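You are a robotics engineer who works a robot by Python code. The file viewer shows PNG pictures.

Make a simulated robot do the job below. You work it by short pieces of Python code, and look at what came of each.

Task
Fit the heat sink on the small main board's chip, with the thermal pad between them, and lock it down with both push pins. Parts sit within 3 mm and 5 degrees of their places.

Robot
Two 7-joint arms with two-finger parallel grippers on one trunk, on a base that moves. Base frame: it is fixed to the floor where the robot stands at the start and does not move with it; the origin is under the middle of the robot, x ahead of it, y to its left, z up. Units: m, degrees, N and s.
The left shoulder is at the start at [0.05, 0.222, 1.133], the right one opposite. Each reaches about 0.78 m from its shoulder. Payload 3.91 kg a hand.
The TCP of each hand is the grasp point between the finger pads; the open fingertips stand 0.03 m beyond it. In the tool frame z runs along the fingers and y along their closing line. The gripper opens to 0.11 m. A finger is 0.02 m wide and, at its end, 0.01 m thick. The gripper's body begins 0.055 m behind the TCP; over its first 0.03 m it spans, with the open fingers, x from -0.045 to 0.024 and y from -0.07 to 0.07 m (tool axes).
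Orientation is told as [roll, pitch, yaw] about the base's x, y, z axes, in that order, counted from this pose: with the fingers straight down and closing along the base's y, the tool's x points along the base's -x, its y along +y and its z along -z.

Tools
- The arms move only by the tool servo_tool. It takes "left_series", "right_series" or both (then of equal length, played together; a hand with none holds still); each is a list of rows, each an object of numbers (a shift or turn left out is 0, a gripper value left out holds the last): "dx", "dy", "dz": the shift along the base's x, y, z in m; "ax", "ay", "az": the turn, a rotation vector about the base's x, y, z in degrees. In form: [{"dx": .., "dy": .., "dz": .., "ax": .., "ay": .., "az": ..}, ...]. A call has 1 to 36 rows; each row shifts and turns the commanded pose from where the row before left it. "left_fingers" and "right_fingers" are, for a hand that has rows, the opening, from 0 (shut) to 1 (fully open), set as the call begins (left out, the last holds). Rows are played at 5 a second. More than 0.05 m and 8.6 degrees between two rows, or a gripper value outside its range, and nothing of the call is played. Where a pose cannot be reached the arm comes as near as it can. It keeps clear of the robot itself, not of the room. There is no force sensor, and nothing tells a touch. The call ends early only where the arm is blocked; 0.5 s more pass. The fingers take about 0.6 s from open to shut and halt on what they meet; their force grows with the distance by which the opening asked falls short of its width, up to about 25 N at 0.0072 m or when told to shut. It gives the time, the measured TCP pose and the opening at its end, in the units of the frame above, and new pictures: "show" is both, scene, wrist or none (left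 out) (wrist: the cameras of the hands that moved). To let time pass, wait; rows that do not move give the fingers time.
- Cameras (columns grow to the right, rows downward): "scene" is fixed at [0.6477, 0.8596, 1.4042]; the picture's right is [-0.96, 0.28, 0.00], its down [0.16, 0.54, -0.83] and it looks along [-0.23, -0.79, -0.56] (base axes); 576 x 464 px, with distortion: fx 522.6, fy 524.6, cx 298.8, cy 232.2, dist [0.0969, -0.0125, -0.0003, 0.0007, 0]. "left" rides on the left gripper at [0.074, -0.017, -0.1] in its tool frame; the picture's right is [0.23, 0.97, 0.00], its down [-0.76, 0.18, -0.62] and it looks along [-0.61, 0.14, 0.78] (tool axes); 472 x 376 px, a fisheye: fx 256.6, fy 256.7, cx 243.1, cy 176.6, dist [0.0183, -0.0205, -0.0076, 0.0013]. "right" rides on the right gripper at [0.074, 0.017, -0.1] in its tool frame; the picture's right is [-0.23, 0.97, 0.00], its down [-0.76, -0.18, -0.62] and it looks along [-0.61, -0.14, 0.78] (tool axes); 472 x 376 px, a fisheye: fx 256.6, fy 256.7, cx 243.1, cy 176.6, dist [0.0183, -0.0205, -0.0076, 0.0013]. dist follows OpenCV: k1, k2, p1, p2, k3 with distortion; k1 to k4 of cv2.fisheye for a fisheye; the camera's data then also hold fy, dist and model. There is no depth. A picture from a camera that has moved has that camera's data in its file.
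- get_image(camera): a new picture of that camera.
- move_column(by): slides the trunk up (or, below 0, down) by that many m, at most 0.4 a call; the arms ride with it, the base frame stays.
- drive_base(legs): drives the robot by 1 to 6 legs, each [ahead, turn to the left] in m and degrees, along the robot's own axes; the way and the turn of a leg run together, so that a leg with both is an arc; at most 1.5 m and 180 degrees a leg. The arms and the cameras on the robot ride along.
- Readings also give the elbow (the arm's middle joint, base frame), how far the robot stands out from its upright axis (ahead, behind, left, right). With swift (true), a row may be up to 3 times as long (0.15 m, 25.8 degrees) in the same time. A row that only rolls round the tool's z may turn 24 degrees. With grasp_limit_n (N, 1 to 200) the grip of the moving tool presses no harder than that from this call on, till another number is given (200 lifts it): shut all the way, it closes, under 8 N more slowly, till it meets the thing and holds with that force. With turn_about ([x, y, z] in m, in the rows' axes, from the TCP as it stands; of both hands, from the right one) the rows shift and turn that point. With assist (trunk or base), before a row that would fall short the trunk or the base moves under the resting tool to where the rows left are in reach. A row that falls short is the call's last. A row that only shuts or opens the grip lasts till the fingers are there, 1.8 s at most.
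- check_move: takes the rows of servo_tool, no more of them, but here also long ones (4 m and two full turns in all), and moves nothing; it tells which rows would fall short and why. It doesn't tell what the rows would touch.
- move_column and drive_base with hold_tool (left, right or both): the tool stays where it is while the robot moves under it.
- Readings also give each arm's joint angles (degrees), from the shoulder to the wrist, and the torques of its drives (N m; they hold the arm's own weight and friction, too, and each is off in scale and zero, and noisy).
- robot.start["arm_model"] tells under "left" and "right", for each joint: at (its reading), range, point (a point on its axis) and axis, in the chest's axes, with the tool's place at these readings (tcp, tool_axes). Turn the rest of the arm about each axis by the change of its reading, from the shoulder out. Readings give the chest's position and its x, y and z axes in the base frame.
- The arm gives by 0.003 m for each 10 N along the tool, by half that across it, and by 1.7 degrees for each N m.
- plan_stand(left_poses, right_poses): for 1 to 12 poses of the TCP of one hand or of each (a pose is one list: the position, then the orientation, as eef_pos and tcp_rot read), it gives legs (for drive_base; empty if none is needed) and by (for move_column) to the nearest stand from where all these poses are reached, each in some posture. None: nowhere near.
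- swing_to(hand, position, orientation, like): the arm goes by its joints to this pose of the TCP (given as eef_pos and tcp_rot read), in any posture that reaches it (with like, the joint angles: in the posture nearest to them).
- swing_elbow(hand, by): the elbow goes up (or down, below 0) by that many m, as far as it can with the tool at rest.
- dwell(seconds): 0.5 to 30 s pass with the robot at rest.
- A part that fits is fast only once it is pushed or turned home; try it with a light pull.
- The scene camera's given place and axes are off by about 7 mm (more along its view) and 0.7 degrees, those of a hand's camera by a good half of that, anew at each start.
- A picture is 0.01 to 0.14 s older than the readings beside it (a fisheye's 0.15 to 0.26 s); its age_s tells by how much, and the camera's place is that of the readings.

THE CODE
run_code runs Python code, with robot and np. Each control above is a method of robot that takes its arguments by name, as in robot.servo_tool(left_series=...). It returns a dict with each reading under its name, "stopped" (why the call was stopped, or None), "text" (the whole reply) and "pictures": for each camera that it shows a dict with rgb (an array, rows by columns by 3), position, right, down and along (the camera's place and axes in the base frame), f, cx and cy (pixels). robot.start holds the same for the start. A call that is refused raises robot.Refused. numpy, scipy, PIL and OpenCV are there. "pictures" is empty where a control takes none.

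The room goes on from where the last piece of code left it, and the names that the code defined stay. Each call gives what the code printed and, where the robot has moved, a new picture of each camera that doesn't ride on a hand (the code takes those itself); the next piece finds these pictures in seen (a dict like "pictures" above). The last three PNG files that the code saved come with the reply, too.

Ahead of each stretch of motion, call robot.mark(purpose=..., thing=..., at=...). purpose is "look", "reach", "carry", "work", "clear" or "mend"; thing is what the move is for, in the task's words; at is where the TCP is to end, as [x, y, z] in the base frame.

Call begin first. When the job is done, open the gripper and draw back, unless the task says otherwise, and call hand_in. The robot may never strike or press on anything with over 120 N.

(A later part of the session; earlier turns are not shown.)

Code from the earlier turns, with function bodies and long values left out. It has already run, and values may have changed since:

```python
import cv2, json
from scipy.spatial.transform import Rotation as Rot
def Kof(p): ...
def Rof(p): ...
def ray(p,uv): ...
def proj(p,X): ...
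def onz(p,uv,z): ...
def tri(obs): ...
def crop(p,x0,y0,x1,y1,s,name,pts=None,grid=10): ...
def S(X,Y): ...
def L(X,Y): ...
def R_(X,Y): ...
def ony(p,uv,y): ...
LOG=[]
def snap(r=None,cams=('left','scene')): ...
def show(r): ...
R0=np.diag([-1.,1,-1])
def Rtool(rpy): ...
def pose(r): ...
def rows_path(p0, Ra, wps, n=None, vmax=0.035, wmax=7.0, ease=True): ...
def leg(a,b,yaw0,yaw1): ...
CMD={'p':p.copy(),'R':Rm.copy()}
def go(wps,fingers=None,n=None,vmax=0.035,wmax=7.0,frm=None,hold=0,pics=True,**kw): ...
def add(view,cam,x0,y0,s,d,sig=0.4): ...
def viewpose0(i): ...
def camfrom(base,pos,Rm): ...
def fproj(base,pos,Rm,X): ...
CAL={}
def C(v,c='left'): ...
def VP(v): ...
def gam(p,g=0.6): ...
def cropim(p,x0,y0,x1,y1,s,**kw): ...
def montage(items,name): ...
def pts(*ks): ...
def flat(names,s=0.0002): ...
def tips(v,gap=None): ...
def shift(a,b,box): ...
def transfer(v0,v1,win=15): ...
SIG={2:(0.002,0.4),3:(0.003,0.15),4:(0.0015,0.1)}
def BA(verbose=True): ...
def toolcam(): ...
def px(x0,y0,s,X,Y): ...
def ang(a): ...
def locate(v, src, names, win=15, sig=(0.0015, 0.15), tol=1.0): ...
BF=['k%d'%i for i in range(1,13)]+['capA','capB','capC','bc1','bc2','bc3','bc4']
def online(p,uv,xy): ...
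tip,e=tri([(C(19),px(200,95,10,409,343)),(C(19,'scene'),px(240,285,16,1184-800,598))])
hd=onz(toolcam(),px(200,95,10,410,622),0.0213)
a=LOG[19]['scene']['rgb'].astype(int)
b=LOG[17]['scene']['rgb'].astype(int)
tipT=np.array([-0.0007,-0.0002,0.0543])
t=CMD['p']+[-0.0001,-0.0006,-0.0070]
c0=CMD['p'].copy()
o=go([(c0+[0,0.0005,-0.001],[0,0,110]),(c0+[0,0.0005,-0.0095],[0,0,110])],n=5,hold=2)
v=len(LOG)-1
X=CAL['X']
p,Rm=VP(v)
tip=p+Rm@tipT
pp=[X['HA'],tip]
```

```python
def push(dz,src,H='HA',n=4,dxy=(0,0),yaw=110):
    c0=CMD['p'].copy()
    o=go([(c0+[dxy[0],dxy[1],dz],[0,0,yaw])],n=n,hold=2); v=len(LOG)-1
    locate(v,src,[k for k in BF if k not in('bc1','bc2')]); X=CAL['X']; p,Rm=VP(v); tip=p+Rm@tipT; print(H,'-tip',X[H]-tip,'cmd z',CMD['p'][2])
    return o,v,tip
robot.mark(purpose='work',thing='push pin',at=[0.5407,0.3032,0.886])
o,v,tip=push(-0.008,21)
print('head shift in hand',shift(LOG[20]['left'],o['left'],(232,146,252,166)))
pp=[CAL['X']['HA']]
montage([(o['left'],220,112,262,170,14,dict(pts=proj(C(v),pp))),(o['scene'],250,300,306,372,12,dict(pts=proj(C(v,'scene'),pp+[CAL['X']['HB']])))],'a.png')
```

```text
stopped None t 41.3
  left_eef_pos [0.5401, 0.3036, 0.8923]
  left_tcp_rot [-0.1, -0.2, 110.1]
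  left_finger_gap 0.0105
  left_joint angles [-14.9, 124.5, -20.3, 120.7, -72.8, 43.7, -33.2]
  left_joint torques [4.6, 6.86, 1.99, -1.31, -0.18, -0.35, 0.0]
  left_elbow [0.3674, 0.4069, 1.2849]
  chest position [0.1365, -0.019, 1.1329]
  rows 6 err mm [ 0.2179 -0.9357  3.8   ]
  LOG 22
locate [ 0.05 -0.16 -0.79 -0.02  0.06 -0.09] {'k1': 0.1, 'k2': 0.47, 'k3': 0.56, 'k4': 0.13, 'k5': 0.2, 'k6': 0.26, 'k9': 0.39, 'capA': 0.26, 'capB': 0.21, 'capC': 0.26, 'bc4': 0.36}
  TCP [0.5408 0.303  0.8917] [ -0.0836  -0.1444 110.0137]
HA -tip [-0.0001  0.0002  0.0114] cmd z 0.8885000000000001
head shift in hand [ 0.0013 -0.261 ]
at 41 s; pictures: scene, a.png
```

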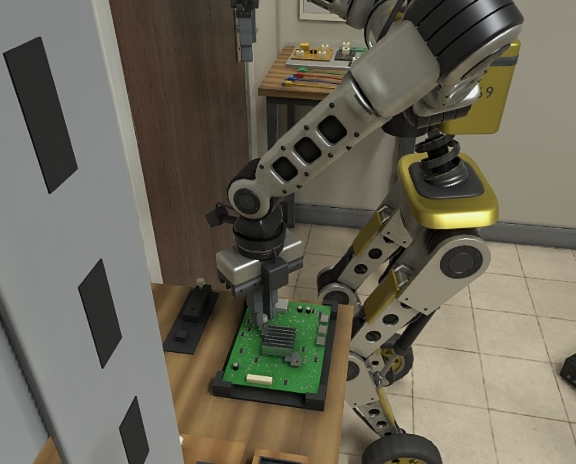

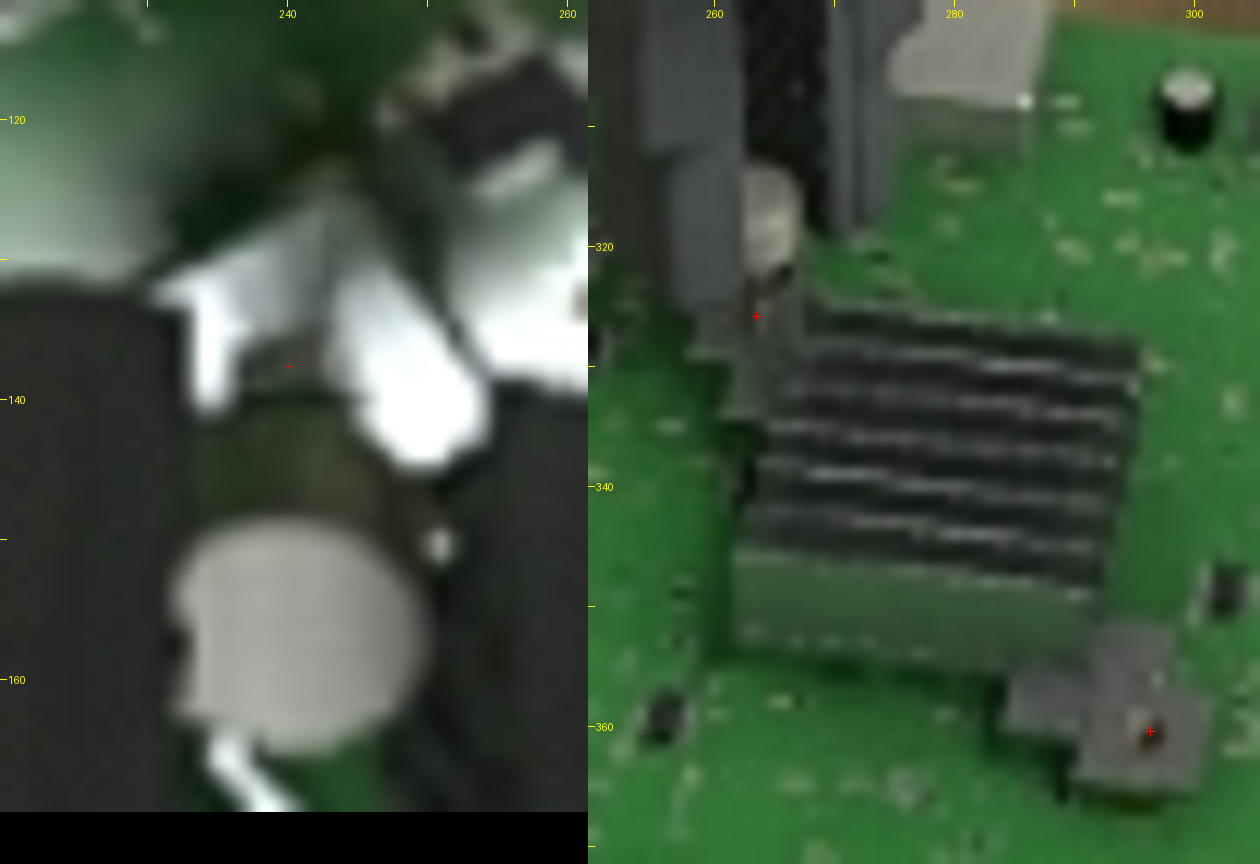

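```python
AM=robot.start['arm_model']['left']
def jac(r):
    q=np.array(r['left_joint angles'])-np.array(AM['at']); P_=np.array(AM['point'],float);A_=np.array(AM['axis'],float);t=np.array(AM['tcp'],float)
    for i in range(7):
        Rr=Rot.from_rotvec(A_[i]/np.linalg.norm(A_[i])*np.radians(q[i])).as_matrix()
        P_[i+1:]=(P_[i+1:]-P_[i])@Rr.T+P_[i]; A_[i+1:]=A_[i+1:]@Rr.T; t=Rr@(t-P_[i])+P_[i]
    Cx=np.array(r['chest axes']).T
    return Cx@np.cross(A_,t-P_).T
def fz(r,r0):
    J=jac(r); d=np.array(r['left_joint torques'])-np.array(r0['left_joint torques']); return -(J[2]@d)/(J[2]@J[2])
print(jac(LOG[22]['r'])[2],'Fz',fz(LOG[22]['r'],LOG[21]['r']),fz(LOG[22]['r'],LOG[20]['r']))
o,v,tip=push(-0.004,22,n=3)
print('Fz',fz(o['r'],LOG[21]['r']),'head shift in hand',shift(LOG[20]['left'],o['left'],(232,146,252,166)))
pp=[CAL['X']['HA']]
montage([(o['left'],220,112,262,170,14,dict(pts=proj(C(v),pp))),(o['scene'],250,300,306,372,12,dict(pts=proj(C(v,'scene'),pp+[CAL['X']['HB']])))],'a.png')
```

```text
[ 0.2558  0.1872  0.1826 -0.0746 -0.0005  0.0003  0.    ] Fz 6.517113870515058 8.248758312344911
stopped None t 42.4
  left_eef_pos [0.5402, 0.3044, 0.8901]
  left_tcp_rot [0.0, -0.3, 110.0]
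  left_finger_gap 0.0105
  left_joint angles [-15.2, 124.3, -20.1, 120.5, -72.9, 43.7, -33.3]
  left_joint torques [2.96, 4.87, 1.32, -0.9, -0.25, -0.85, 0.01]
  left_elbow [0.3702, 0.408, 1.2842]
  chest position [0.1361, -0.0183, 1.1342]
  rows 5 err mm [ 0.3179 -0.1357  5.6   ]
  LOG 23
locate [ 0.29 -0.67  0.55  0.    0.01 -0.14] {'k1': 0.41, 'k2': 0.62, 'k3': 0.64, 'k4': 0.04, 'k5': 0.28, 'k6': 0.28, 'k9': 0.39, 'capA': 0.34, 'capB': 0.15, 'capC': 0.2, 'bc4': 0.34}
  TCP [0.5411 0.3028 0.8909] [ -0.0639  -0.215  109.8549]
HA -tip [-0.0003  0.0003  0.0121] cmd z 0.8845000000000001
Fz 13.269385163599724 head shift in hand [0.2347 0.5058]
at 42 s; pictures: scene, a.png
```

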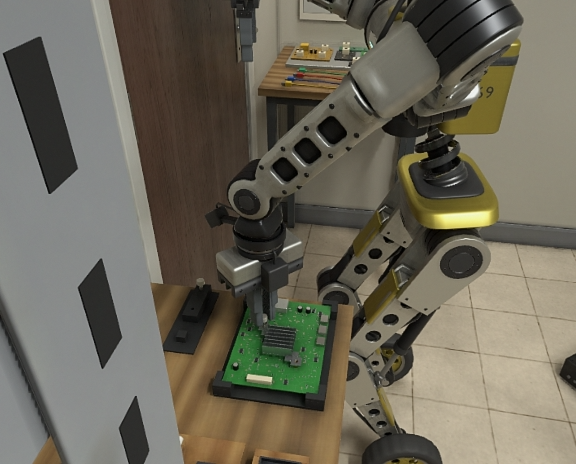

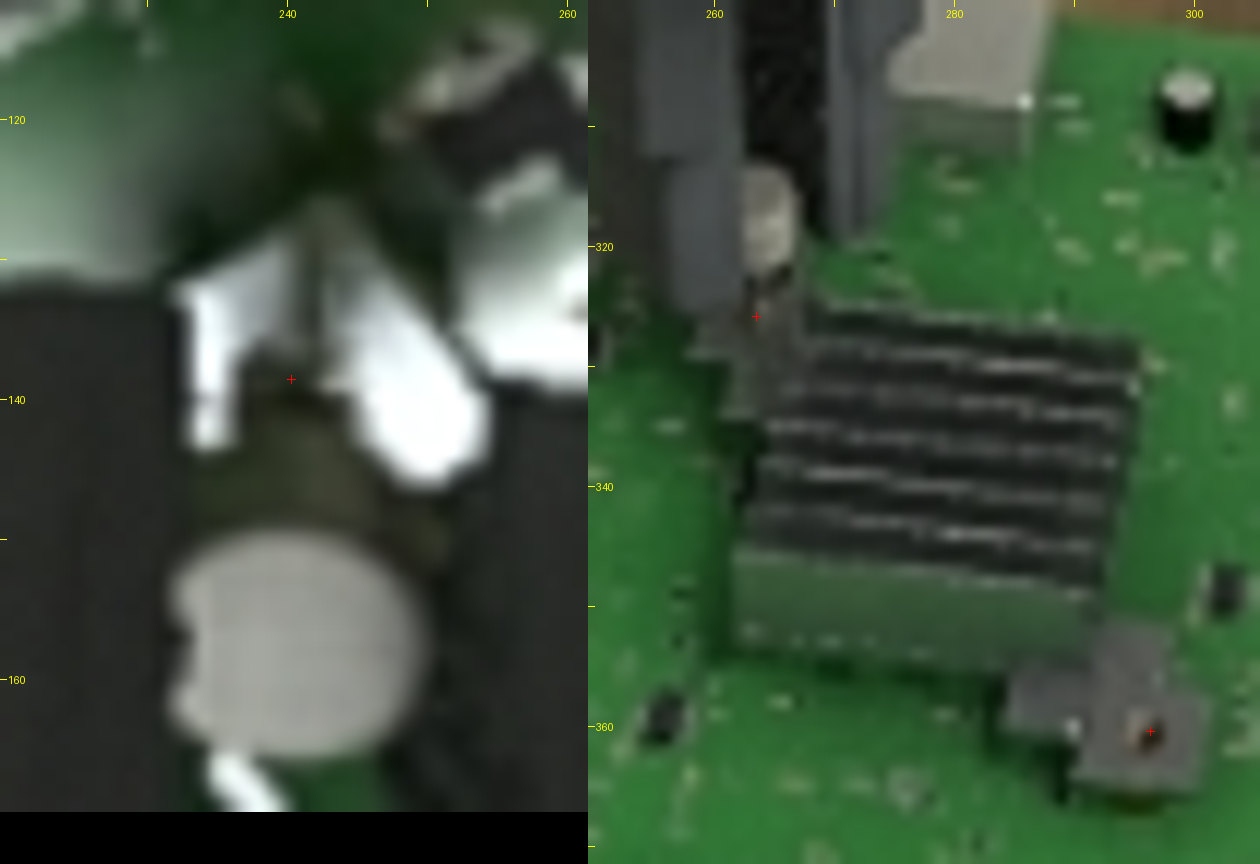

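```python
robot.mark(purpose='work',thing='push pin',at=[0.5407,0.3032,0.893])
o,v,tip=push(+0.0115,23,n=4)
print('Fz',fz(o['r'],LOG[21]['r']),'head shift in hand',shift(LOG[20]['left'],o['left'],(232,146,252,166)))
pp=[CAL['X']['HA']]
montage([(o['left'],220,112,262,170,14,dict(pts=proj(C(v),pp))),(o['scene'],250,300,306,372,12,dict(pts=proj(C(v,'scene'),pp+[CAL['X']['HB']])))],'a.png')
```

```text
stopped None t 43.7
  left_eef_pos [0.5411, 0.3037, 0.8951]
  left_tcp_rot [0.0, 0.1, 110.1]
  left_finger_gap 0.0105
  left_joint angles [-13.6, 124.5, -21.0, 120.9, -72.2, 44.1, -34.0]
  left_joint torques [7.09, 8.86, 3.75, -1.71, -0.06, 0.0, 0.06]
  left_elbow [0.3626, 0.4104, 1.2898]
  chest position [0.1388, -0.0195, 1.1329]
  rows 6 err mm [ 1.2179 -0.8357 -0.9   ]
  LOG 24
locate [-0.03 -0.58 -4.07  0.1  -0.09 -0.03] {'k1': 0.52, 'k2': 0.46, 'k3': 0.67, 'k4': 0.31, 'k5': 0.33, 'k6': 0.61, 'k9': 0.44, 'capA': 0.56, 'capB': 0.18, 'capC': 0.37, 'bc4': 0.3}
  TCP [0.541  0.303  0.8912] [ -0.1321   0.021  110.049 ]
HA -tip [-0.0004  0.0004  0.0119] cmd z 0.896
Fz -3.2505268346462697 head shift in hand [0.2126 0.6072]
at 44 s; pictures: scene, a.png
```

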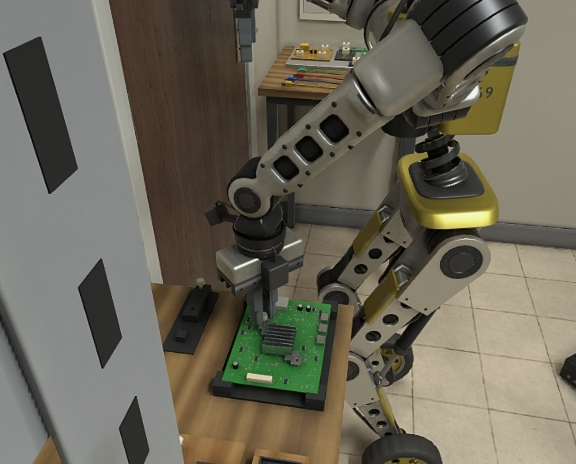

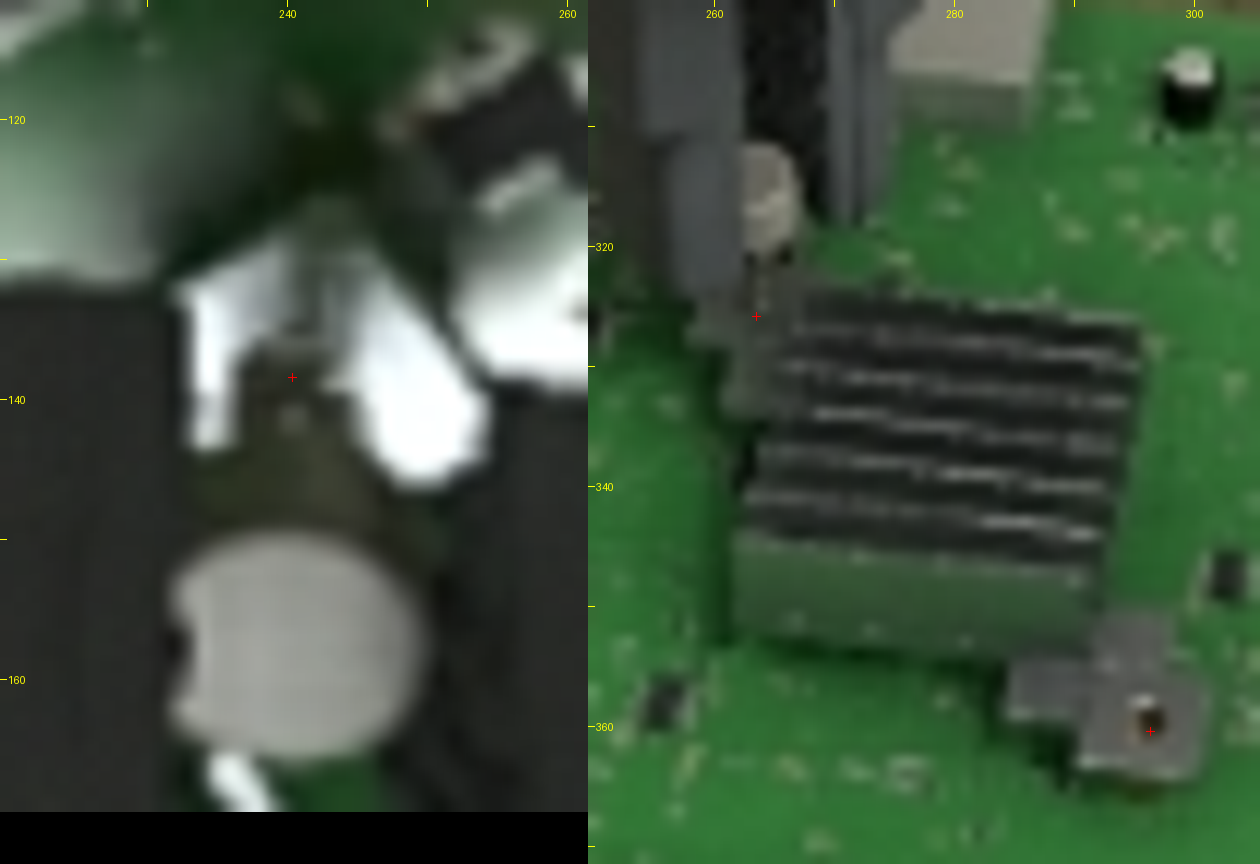

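```python
robot.mark(purpose='mend',thing='main board',at=[0.5407,0.3032,0.891])
o,v,tip=push(-0.0052,23,n=4)
print('Fz',fz(o['r'],LOG[21]['r']))
for nm,box in dict(left_low=(228,355,262,385),right_low=(300,365,318,392),right_up=(292,302,330,345)).items():
    print(nm,'vs before',shift(LOG[17]['scene'],o['scene'],box),'lifted',shift(LOG[17]['scene'],LOG[24]['scene'],box))
montage([(LOG[17]['scene'],205,285,345,415,5),(o['scene'],205,285,345,415,5)],'a.png')
```

```text
stopped None t 45.0
  left_eef_pos [0.5402, 0.3039, 0.8909]
  left_tcp_rot [-0.1, 0.0, 110.1]
  left_finger_gap 0.0105
  left_joint angles [-14.6, 124.3, -20.6, 120.8, -72.9, 43.7, -33.4]
  left_joint torques [6.92, 8.03, 3.54, -1.45, -0.03, -0.06, 0.0]
  left_elbow [0.3693, 0.4075, 1.2864]
  chest position [0.1387, -0.0197, 1.1329]
  rows 6 err mm [ 0.3179 -0.6357  0.1   ]
  LOG 25
locate [ 0.   -1.25  0.37 -0.02  0.05 -0.13] {'k1': 0.29, 'k2': 0.62, 'k3': 0.6, 'k4': 0.02, 'k5': 0.19, 'k6': 0.29, 'k9': 0.32, 'capA': 0.3, 'capB': 0.21, 'capC': 0.28, 'bc4': 0.25}
  TCP [0.541  0.3029 0.8909] [ -0.0529  -0.0257 109.94  ]
HA -tip [-0.0002  0.0004  0.0122] cmd z 0.8908
Fz -1.4183314540727707
left_low vs before [0.0385 0.3155] lifted [-0.112  -0.9684]
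Traceback (most recent call last):
  File "code47", line 6, in <module>
    print(nm,'vs before',shift(LOG[17]['scene'],o['scene'],box),'lifted',shift(LOG[17]['scene'],LOG[24]['scene'],box))
                         ~~~~~^^^^^^^^^^^^^^^^^^^^^^^^^^^^^^^^^
  File "code18", line 5, in shift
    W=np.eye(2,3,dtype=np.float32); cv2.findTransformECC(A,B,W,cv2.MOTION_TRANSLATION); return W[:,2]
                                    ~~~~~~~~~~~~~~~~~~~~^^^^^^^^^^^^^^^^^^^^^^^^^^^^^^
cv2.error: OpenCV(4.12.0) /io/opencv/modules/video/src/ecc.cpp:589: error: (-7:Iterations do not converge) The algorithm stopped before its convergence. The correlation is going to be minimized. Images may be uncorrelated or non-overlapped in function 'findTransformECC'
at 45 s; pictures: scene
```

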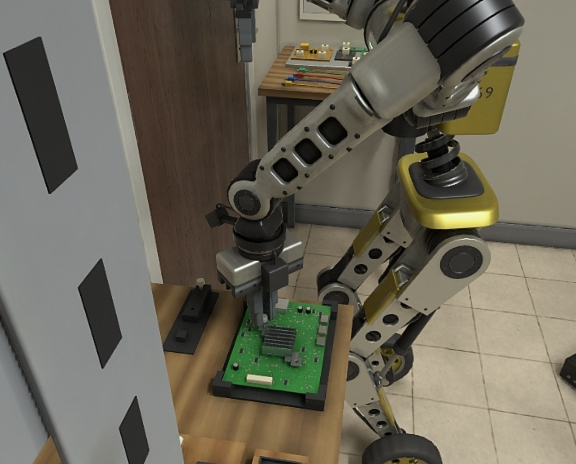

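```python
def lk(a,b,P_,win=11):
    A=cv2.cvtColor(a['rgb'],cv2.COLOR_RGB2GRAY);B=cv2.cvtColor(b['rgb'],cv2.COLOR_RGB2GRAY); P_=np.array(P_,np.float32).reshape(-1,1,2)
    q,st,e=cv2.calcOpticalFlowPyrLK(A,B,P_,None,winSize=(win,win),maxLevel=1); return (q-P_)[:,0].round(2)
SP=[(235,365),(247,377),(270,379),(285,381),(315,359),(302,348),(300,308),(308,309),(323,318),(320,340),(241,350)]
for i in (22,24,25): print(i,lk(LOG[17]['scene'],LOG[i]['scene'],SP).tolist())
montage([(gam(LOG[17]['scene'],.7),205,285,345,415,5),(gam(LOG[25]['scene'],.7),205,285,345,415,5)],'a.png')
montage([(gam(LOG[23]['left'],.7),80,0,400,220,2),(gam(LOG[25]['left'],.7),80,0,400,220,2)],'b.png')
```

```text
22 [[0.019999999552965164, 0.17000000178813934], [0.029999999329447746, 0.15000000596046448], [0.029999999329447746, 0.10999999940395355], [-0.0, 0.05000000074505806], [-0.009999999776482582, 0.14000000059604645], [0.07999999821186066, 0.12999999523162842], [-0.20000000298023224, -0.0], [-0.07999999821186066, 0.05999999865889549], [-0.11999999731779099, -0.019999999552965164], [-0.05999999865889549, -0.03999999910593033], [0.009999999776482582, 0.05000000074505806]]
24 [[-0.11999999731779099, -1.0700000524520874], [-0.07999999821186066, -0.9599999785423279], [0.009999999776482582, -0.8999999761581421], [0.019999999552965164, -0.8600000143051147], [0.14000000059604645, -0.8199999928474426], [0.1599999964237213, -1.190000057220459], [0.05000000074505806, -1.7100000381469727], [0.1599999964237213, -1.7100000381469727], [0.05999999865889549, -1.6200000047683716], [0.23000000417232513, -1.2799999713897705], [-0.05000000074505806, -1.309999942779541]]
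25 [[0.07000000029802322, 0.33000001311302185], [0.10000000149011612, 0.3700000047683716], [0.12999999523162842, 0.27000001072883606], [0.03999999910593033, 0.1899999976158142], [0.029999999329447746, 0.4300000071525574], [0.10000000149011612, 0.23000000417232513], [-0.09000000357627869, 0.12999999523162842], [0.05000000074505806, 0.20999999344348907], [-0.0, 0.12999999523162842], [0.14000000059604645, 0.2800000011920929], [0.1599999964237213, 0.23999999463558197]]
at 45 s; pictures: a.png, b.png
```

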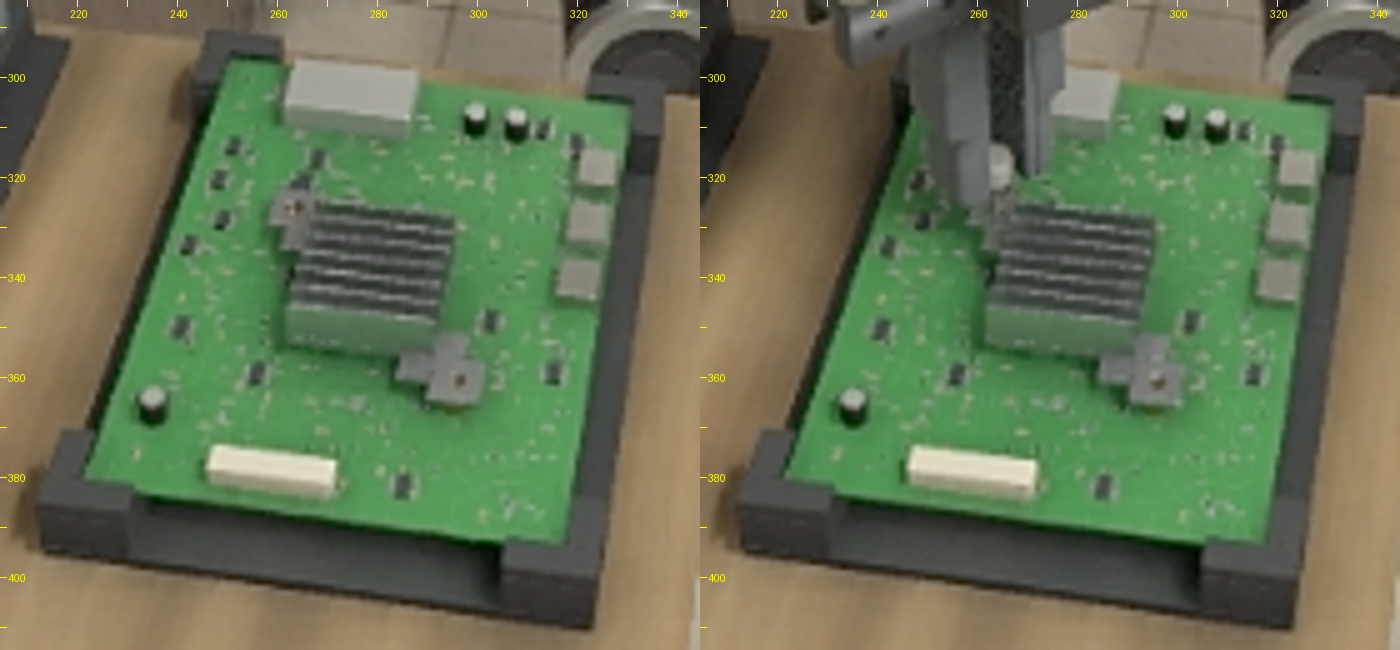

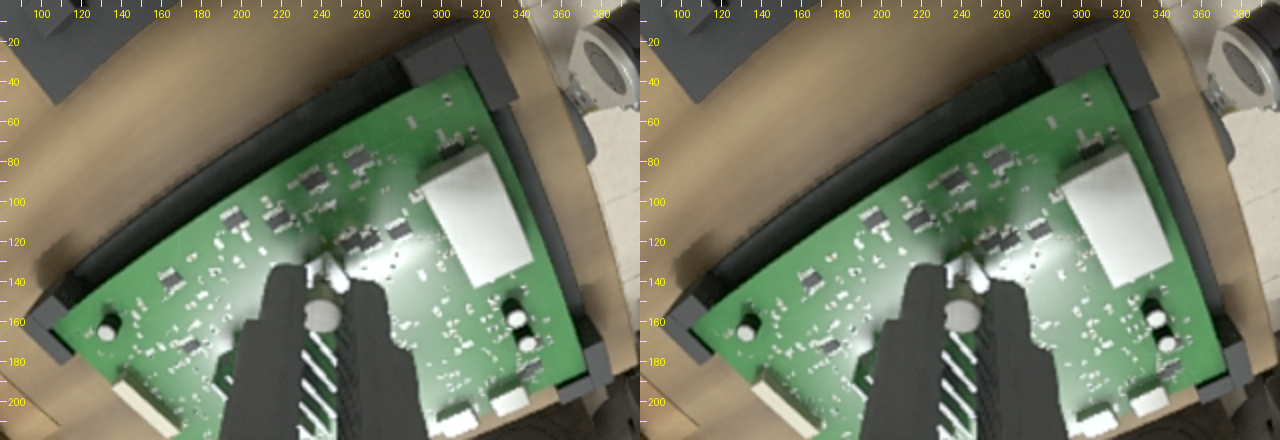

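```python
c0=CMD['p'].copy(); t=c0+[0,0,0.02]
robot.mark(purpose='clear',thing='push pin',at=[float(a) for a in t])
r=robot.servo_tool(left_series=[dict(dx=0.)]*1,left_fingers=0.25); print(r['left_finger_gap'])
P1=CAL['X']['pin1']
robot.mark(purpose='reach',thing='second push pin',at=[float(P1[0]),float(P1[1]),0.882])
o=go([(c0+[0,0,0.016],[0,0,110]),([0.553,0.285,0.918],[0,0,110]),([0.608,0.203,0.915],[0,0,110]),([P1[0]-0.0005,P1[1]+0.0003,0.899],[0,0,110])],vmax=0.022,hold=2); v=len(LOG)-1
pp=[CAL['X'][k] for k in ['pin1','pin2','m2','m3','m4']]
montage([(gam(o['left'],.8),190,80,310,200,7,dict(pts=proj(C(v),pp))),(gam(o['scene']),170,250,230,320,11,dict(pts=proj(C(v,'scene'),pp+tips(v))))],'a.png')
crop(gam(o['left'],.7),0,0,472,376,3,'b.png',grid=20,pts=proj(C(v),[CAL['X'][k] for k in ['m2','m3','m4','bc1']]))
crop(gam(o['scene'],.8),240,300,320,380,12,'c.png')
```

```text
0.0277
stopped None t 48.4
  left_eef_pos [0.6198, 0.1879, 0.897]
  left_tcp_rot [-0.1, 0.0, 110.1]
  left_finger_gap 0.0277
  left_joint angles [-45.1, 134.1, 17.7, 107.8, -66.2, 49.7, -21.4]
  left_joint torques [10.82, 4.83, 4.12, -1.68, -0.04, -0.15, 0.05]
  left_elbow [0.4596, 0.3405, 1.2689]
  chest position [0.1382, -0.0182, 1.1318]
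  rows 13 err mm [ 1.3902  0.4634 -2.    ]
  LOG 26
at 48 s; pictures: scene, a.png, b.png, c.png
```

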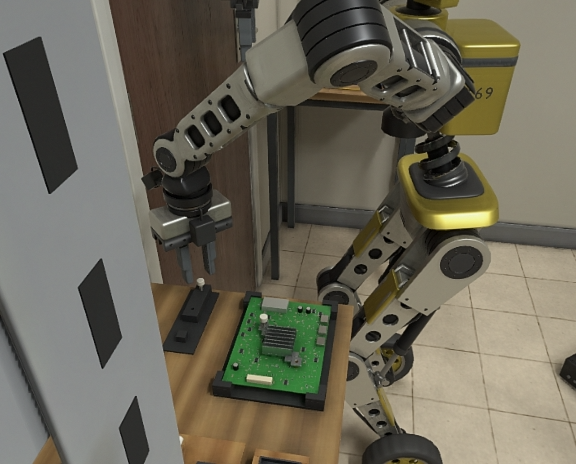

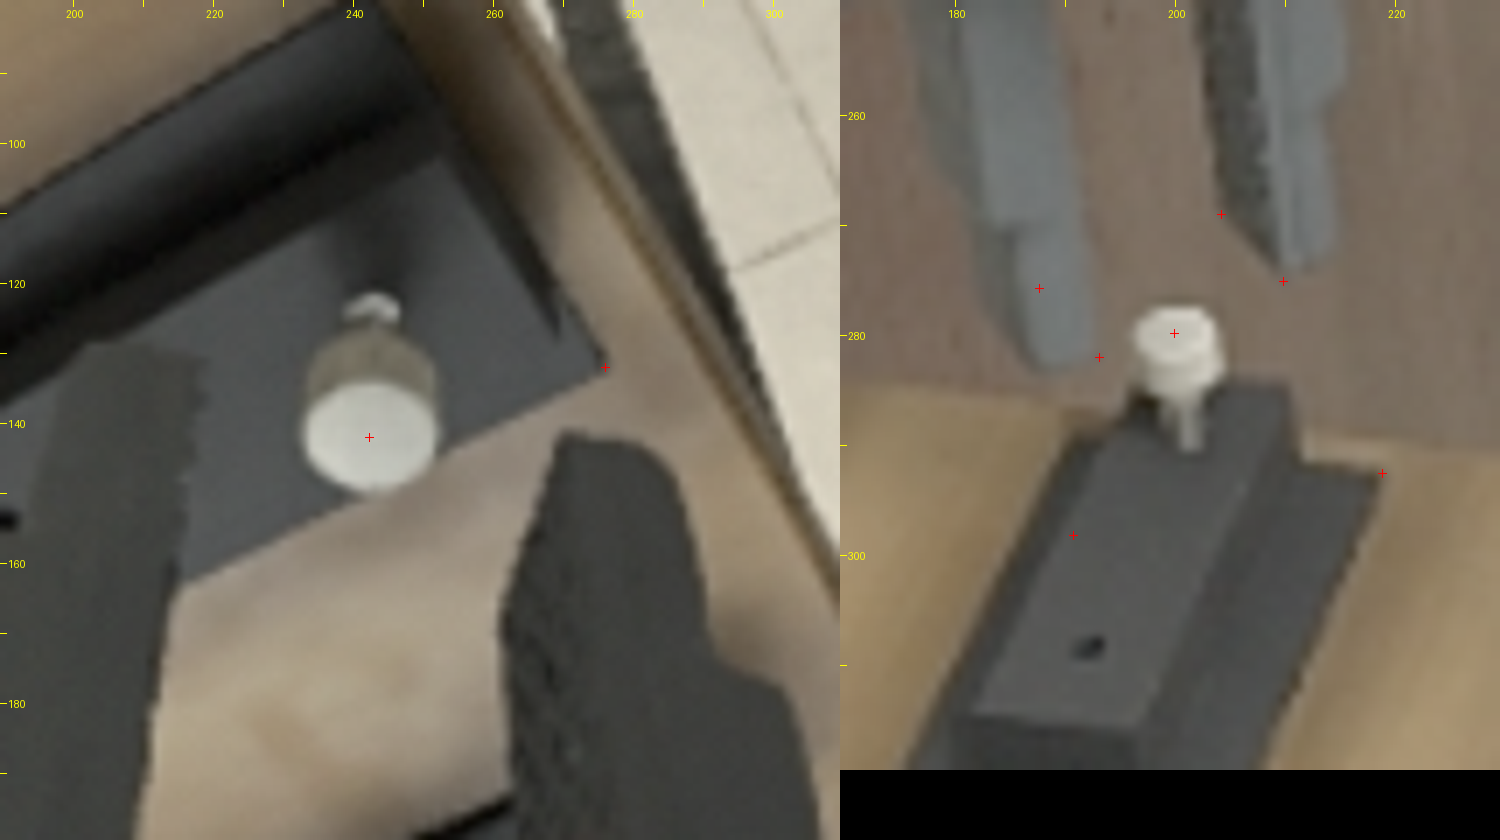

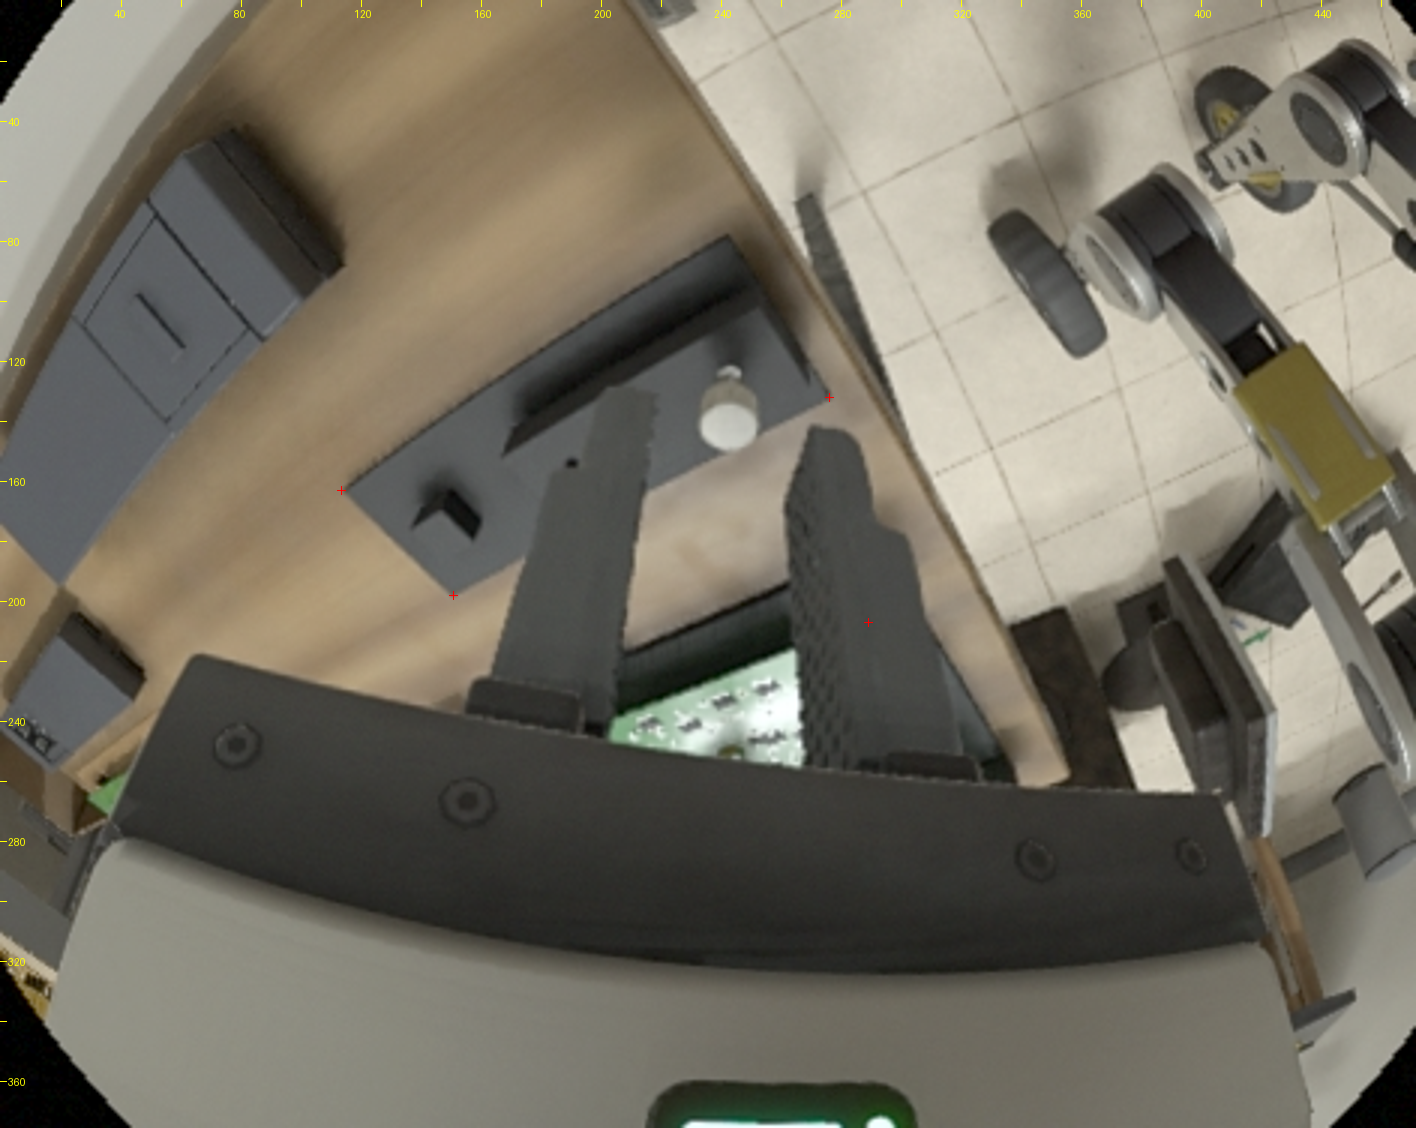

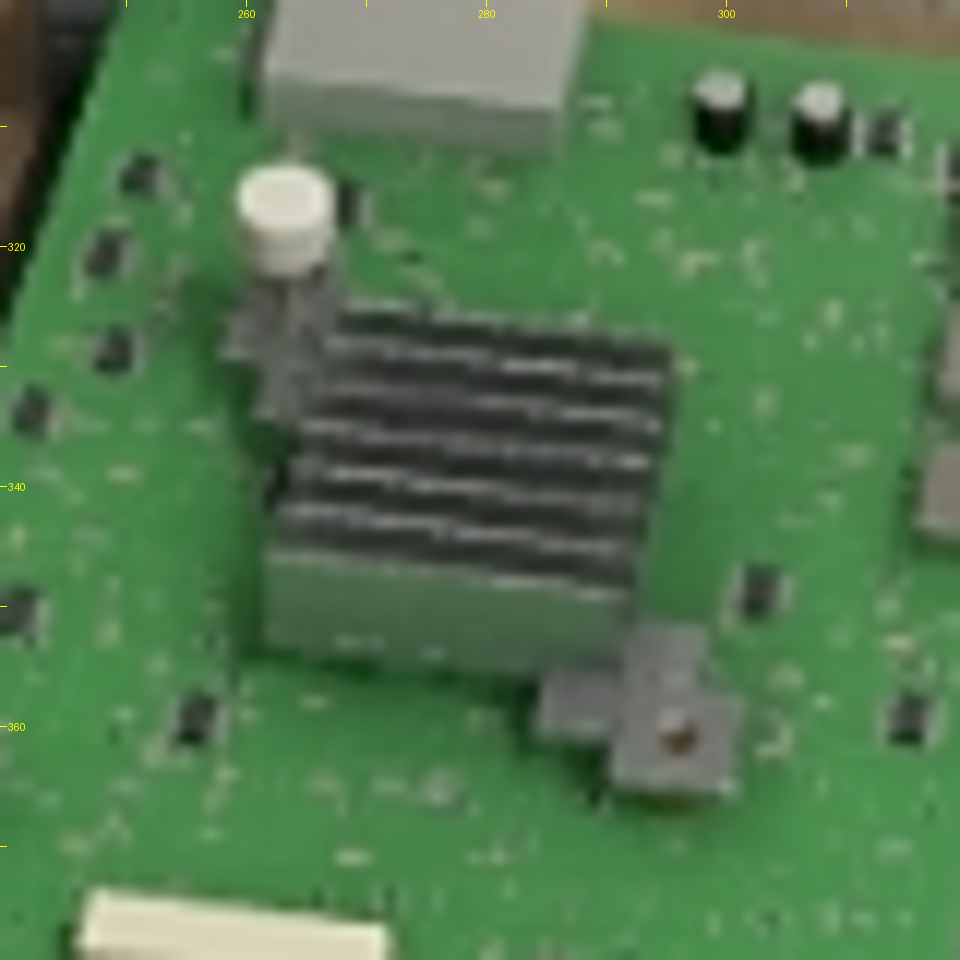

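```python
p,Rm=VP(26); hp=onz(C(26),px(190,80,7,371,436),P1[2]); d=hp-p; print(p,hp,d,Rm.T@d)
t=CMD['p']+[d[0],d[1],d[2]+0.0208]; print(t-CMD['p'])
r=go([(t,[0,0,110])],n=4,hold=1,pics=False)
r=robot.servo_tool(left_series=[dict(dx=0.)]*3,left_fingers=0.0,grasp_limit_n=25); show(r)
o=snap(r); v=len(LOG)-1
pp=[CAL['X'][k] for k in ['pin1','m2']]
montage([(gam(o['left'],.7),200,110,280,190,10,dict(pts=proj(C(v),pp))),(gam(o['scene']),170,250,230,320,11,dict(pts=proj(C(v,'scene'),pp+tips(v))))],'a.png')
print(v,VP(v)[0])
```

```text
[0.6199 0.1872 0.8977] [0.6189 0.1869 0.8608] [-0.001  -0.0003 -0.0369] [-0.      0.0011  0.0369]
[-0.001  -0.0003 -0.0161]
stopped None t 49.5
  left_eef_pos [0.6183, 0.1865, 0.8814]
  left_tcp_rot [-0.1, 0.0, 110.1]
  left_finger_gap 0.0277
  left_joint angles [-47.6, 134.7, 17.3, 107.5, -67.4, 47.3, -20.5]
  left_joint torques [10.66, 4.23, 3.89, -1.58, -0.06, -0.12, 0.05]
  left_elbow [0.4639, 0.3387, 1.2623]
  chest position [0.1382, -0.0182, 1.1318]
  rows 5 err mm [ 0.854  -0.6116 -1.4943]
stopped None t 50.5
  left_eef_pos [0.6182, 0.1866, 0.8812]
  left_tcp_rot [-0.1, 0.0, 110.0]
  left_finger_gap 0.0105
  left_joint angles [-47.6, 134.7, 17.3, 107.5, -67.5, 47.2, -20.5]
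  left_joint torques [11.36, 4.0, 4.26, -1.81, 0.03, -0.05, 0.0]
  left_elbow [0.4639, 0.3387, 1.2623]
  chest position [0.1383, -0.0182, 1.1318]
27 [0.6181 0.1862 0.8818]
at 51 s; pictures: scene, a.png
```

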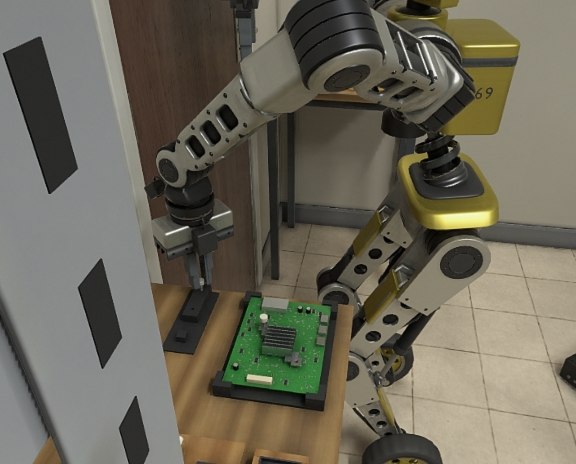

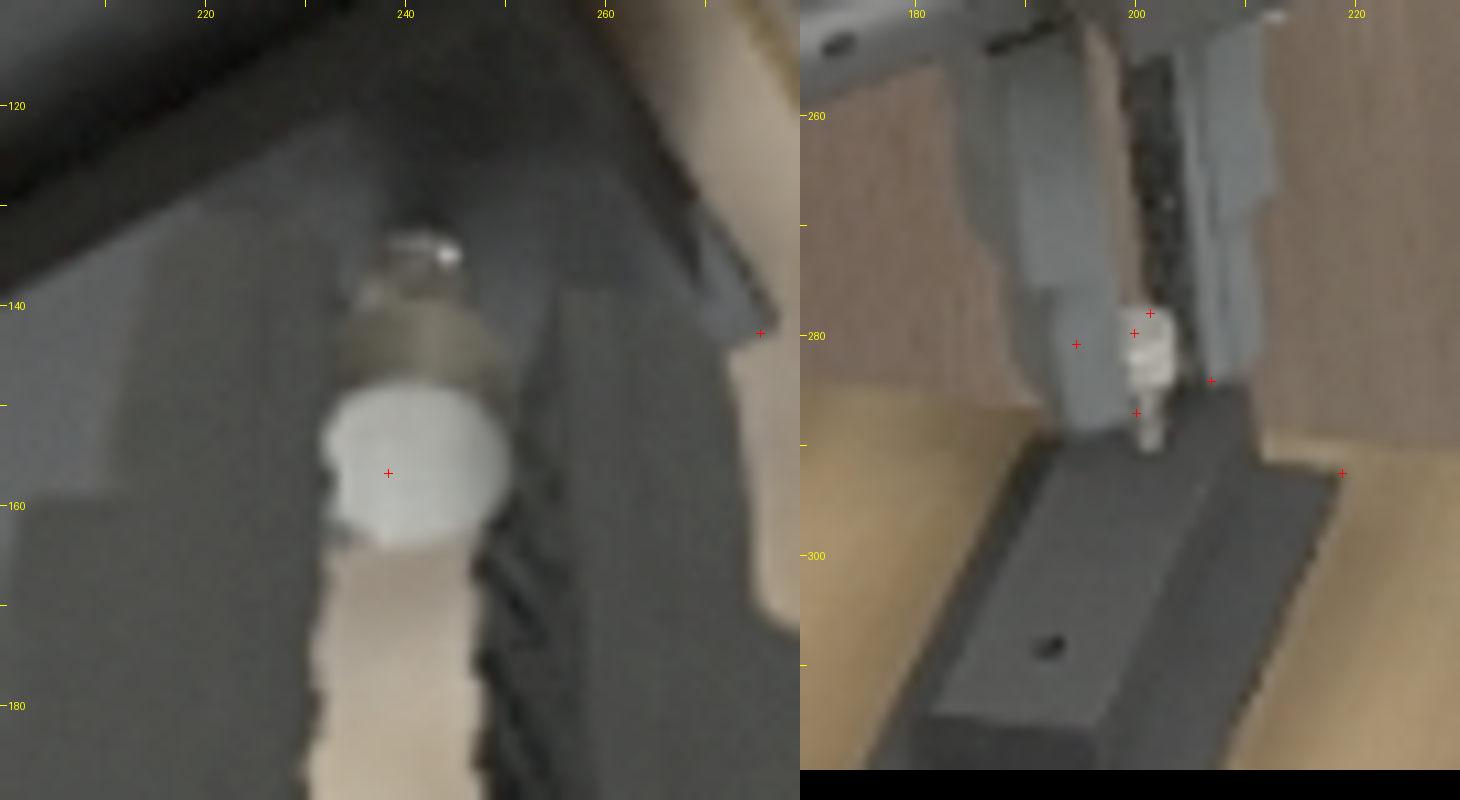

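```python
HB=CAL['X']['HB'].copy(); c0=CMD['p'].copy()
robot.mark(purpose='carry',thing='second push pin',at=[float(HB[0]),float(HB[1]),0.892])
o=go([(c0+[0,0,0.012],[0,0,110]),(c0+[0,0,0.024],[0,0,110]),([0.600,0.218,0.934],[0,0,110]),([0.555,0.30,0.942],[0,0,110]),([0.518,0.369,0.934],[0,0,110]),([HB[0]-0.0003,HB[1]+0.0003,0.913],[0,0,110])],vmax=0.023,hold=2); v=len(LOG)-1
pp=[CAL['X'][k] for k in ['HA','HB','k10','k11','k12']]
montage([(gam(o['left'],.8),200,95,280,185,10,dict(pts=proj(C(v),pp))),(gam(o['scene'],.8),272,320,322,375,16,dict(pts=proj(C(v,'scene'),pp+tips(v))))],'a.png')
crop(gam(o['left'],.8),100,0,420,260,4,'b.png',grid=20,pts=proj(C(v),[CAL['X'][k] for k in BF]))
```

```text
stopped None t 54.2
  left_eef_pos [0.5101, 0.3799, 0.9122]
  left_tcp_rot [0.0, 0.1, 110.0]
  left_finger_gap 0.0105
  left_joint angles [14.6, 122.0, -47.1, 118.7, -71.9, 51.5, -50.0]
  left_joint torques [3.7, 9.97, 4.34, -1.44, 0.09, -0.03, 0.01]
  left_elbow [0.2882, 0.4441, 1.2762]
  chest position [0.1383, -0.0182, 1.1318]
  rows 18 err mm [-1.1912 -1.236  -0.8   ]
  LOG 28
at 54 s; pictures: scene, a.png, b.png
```

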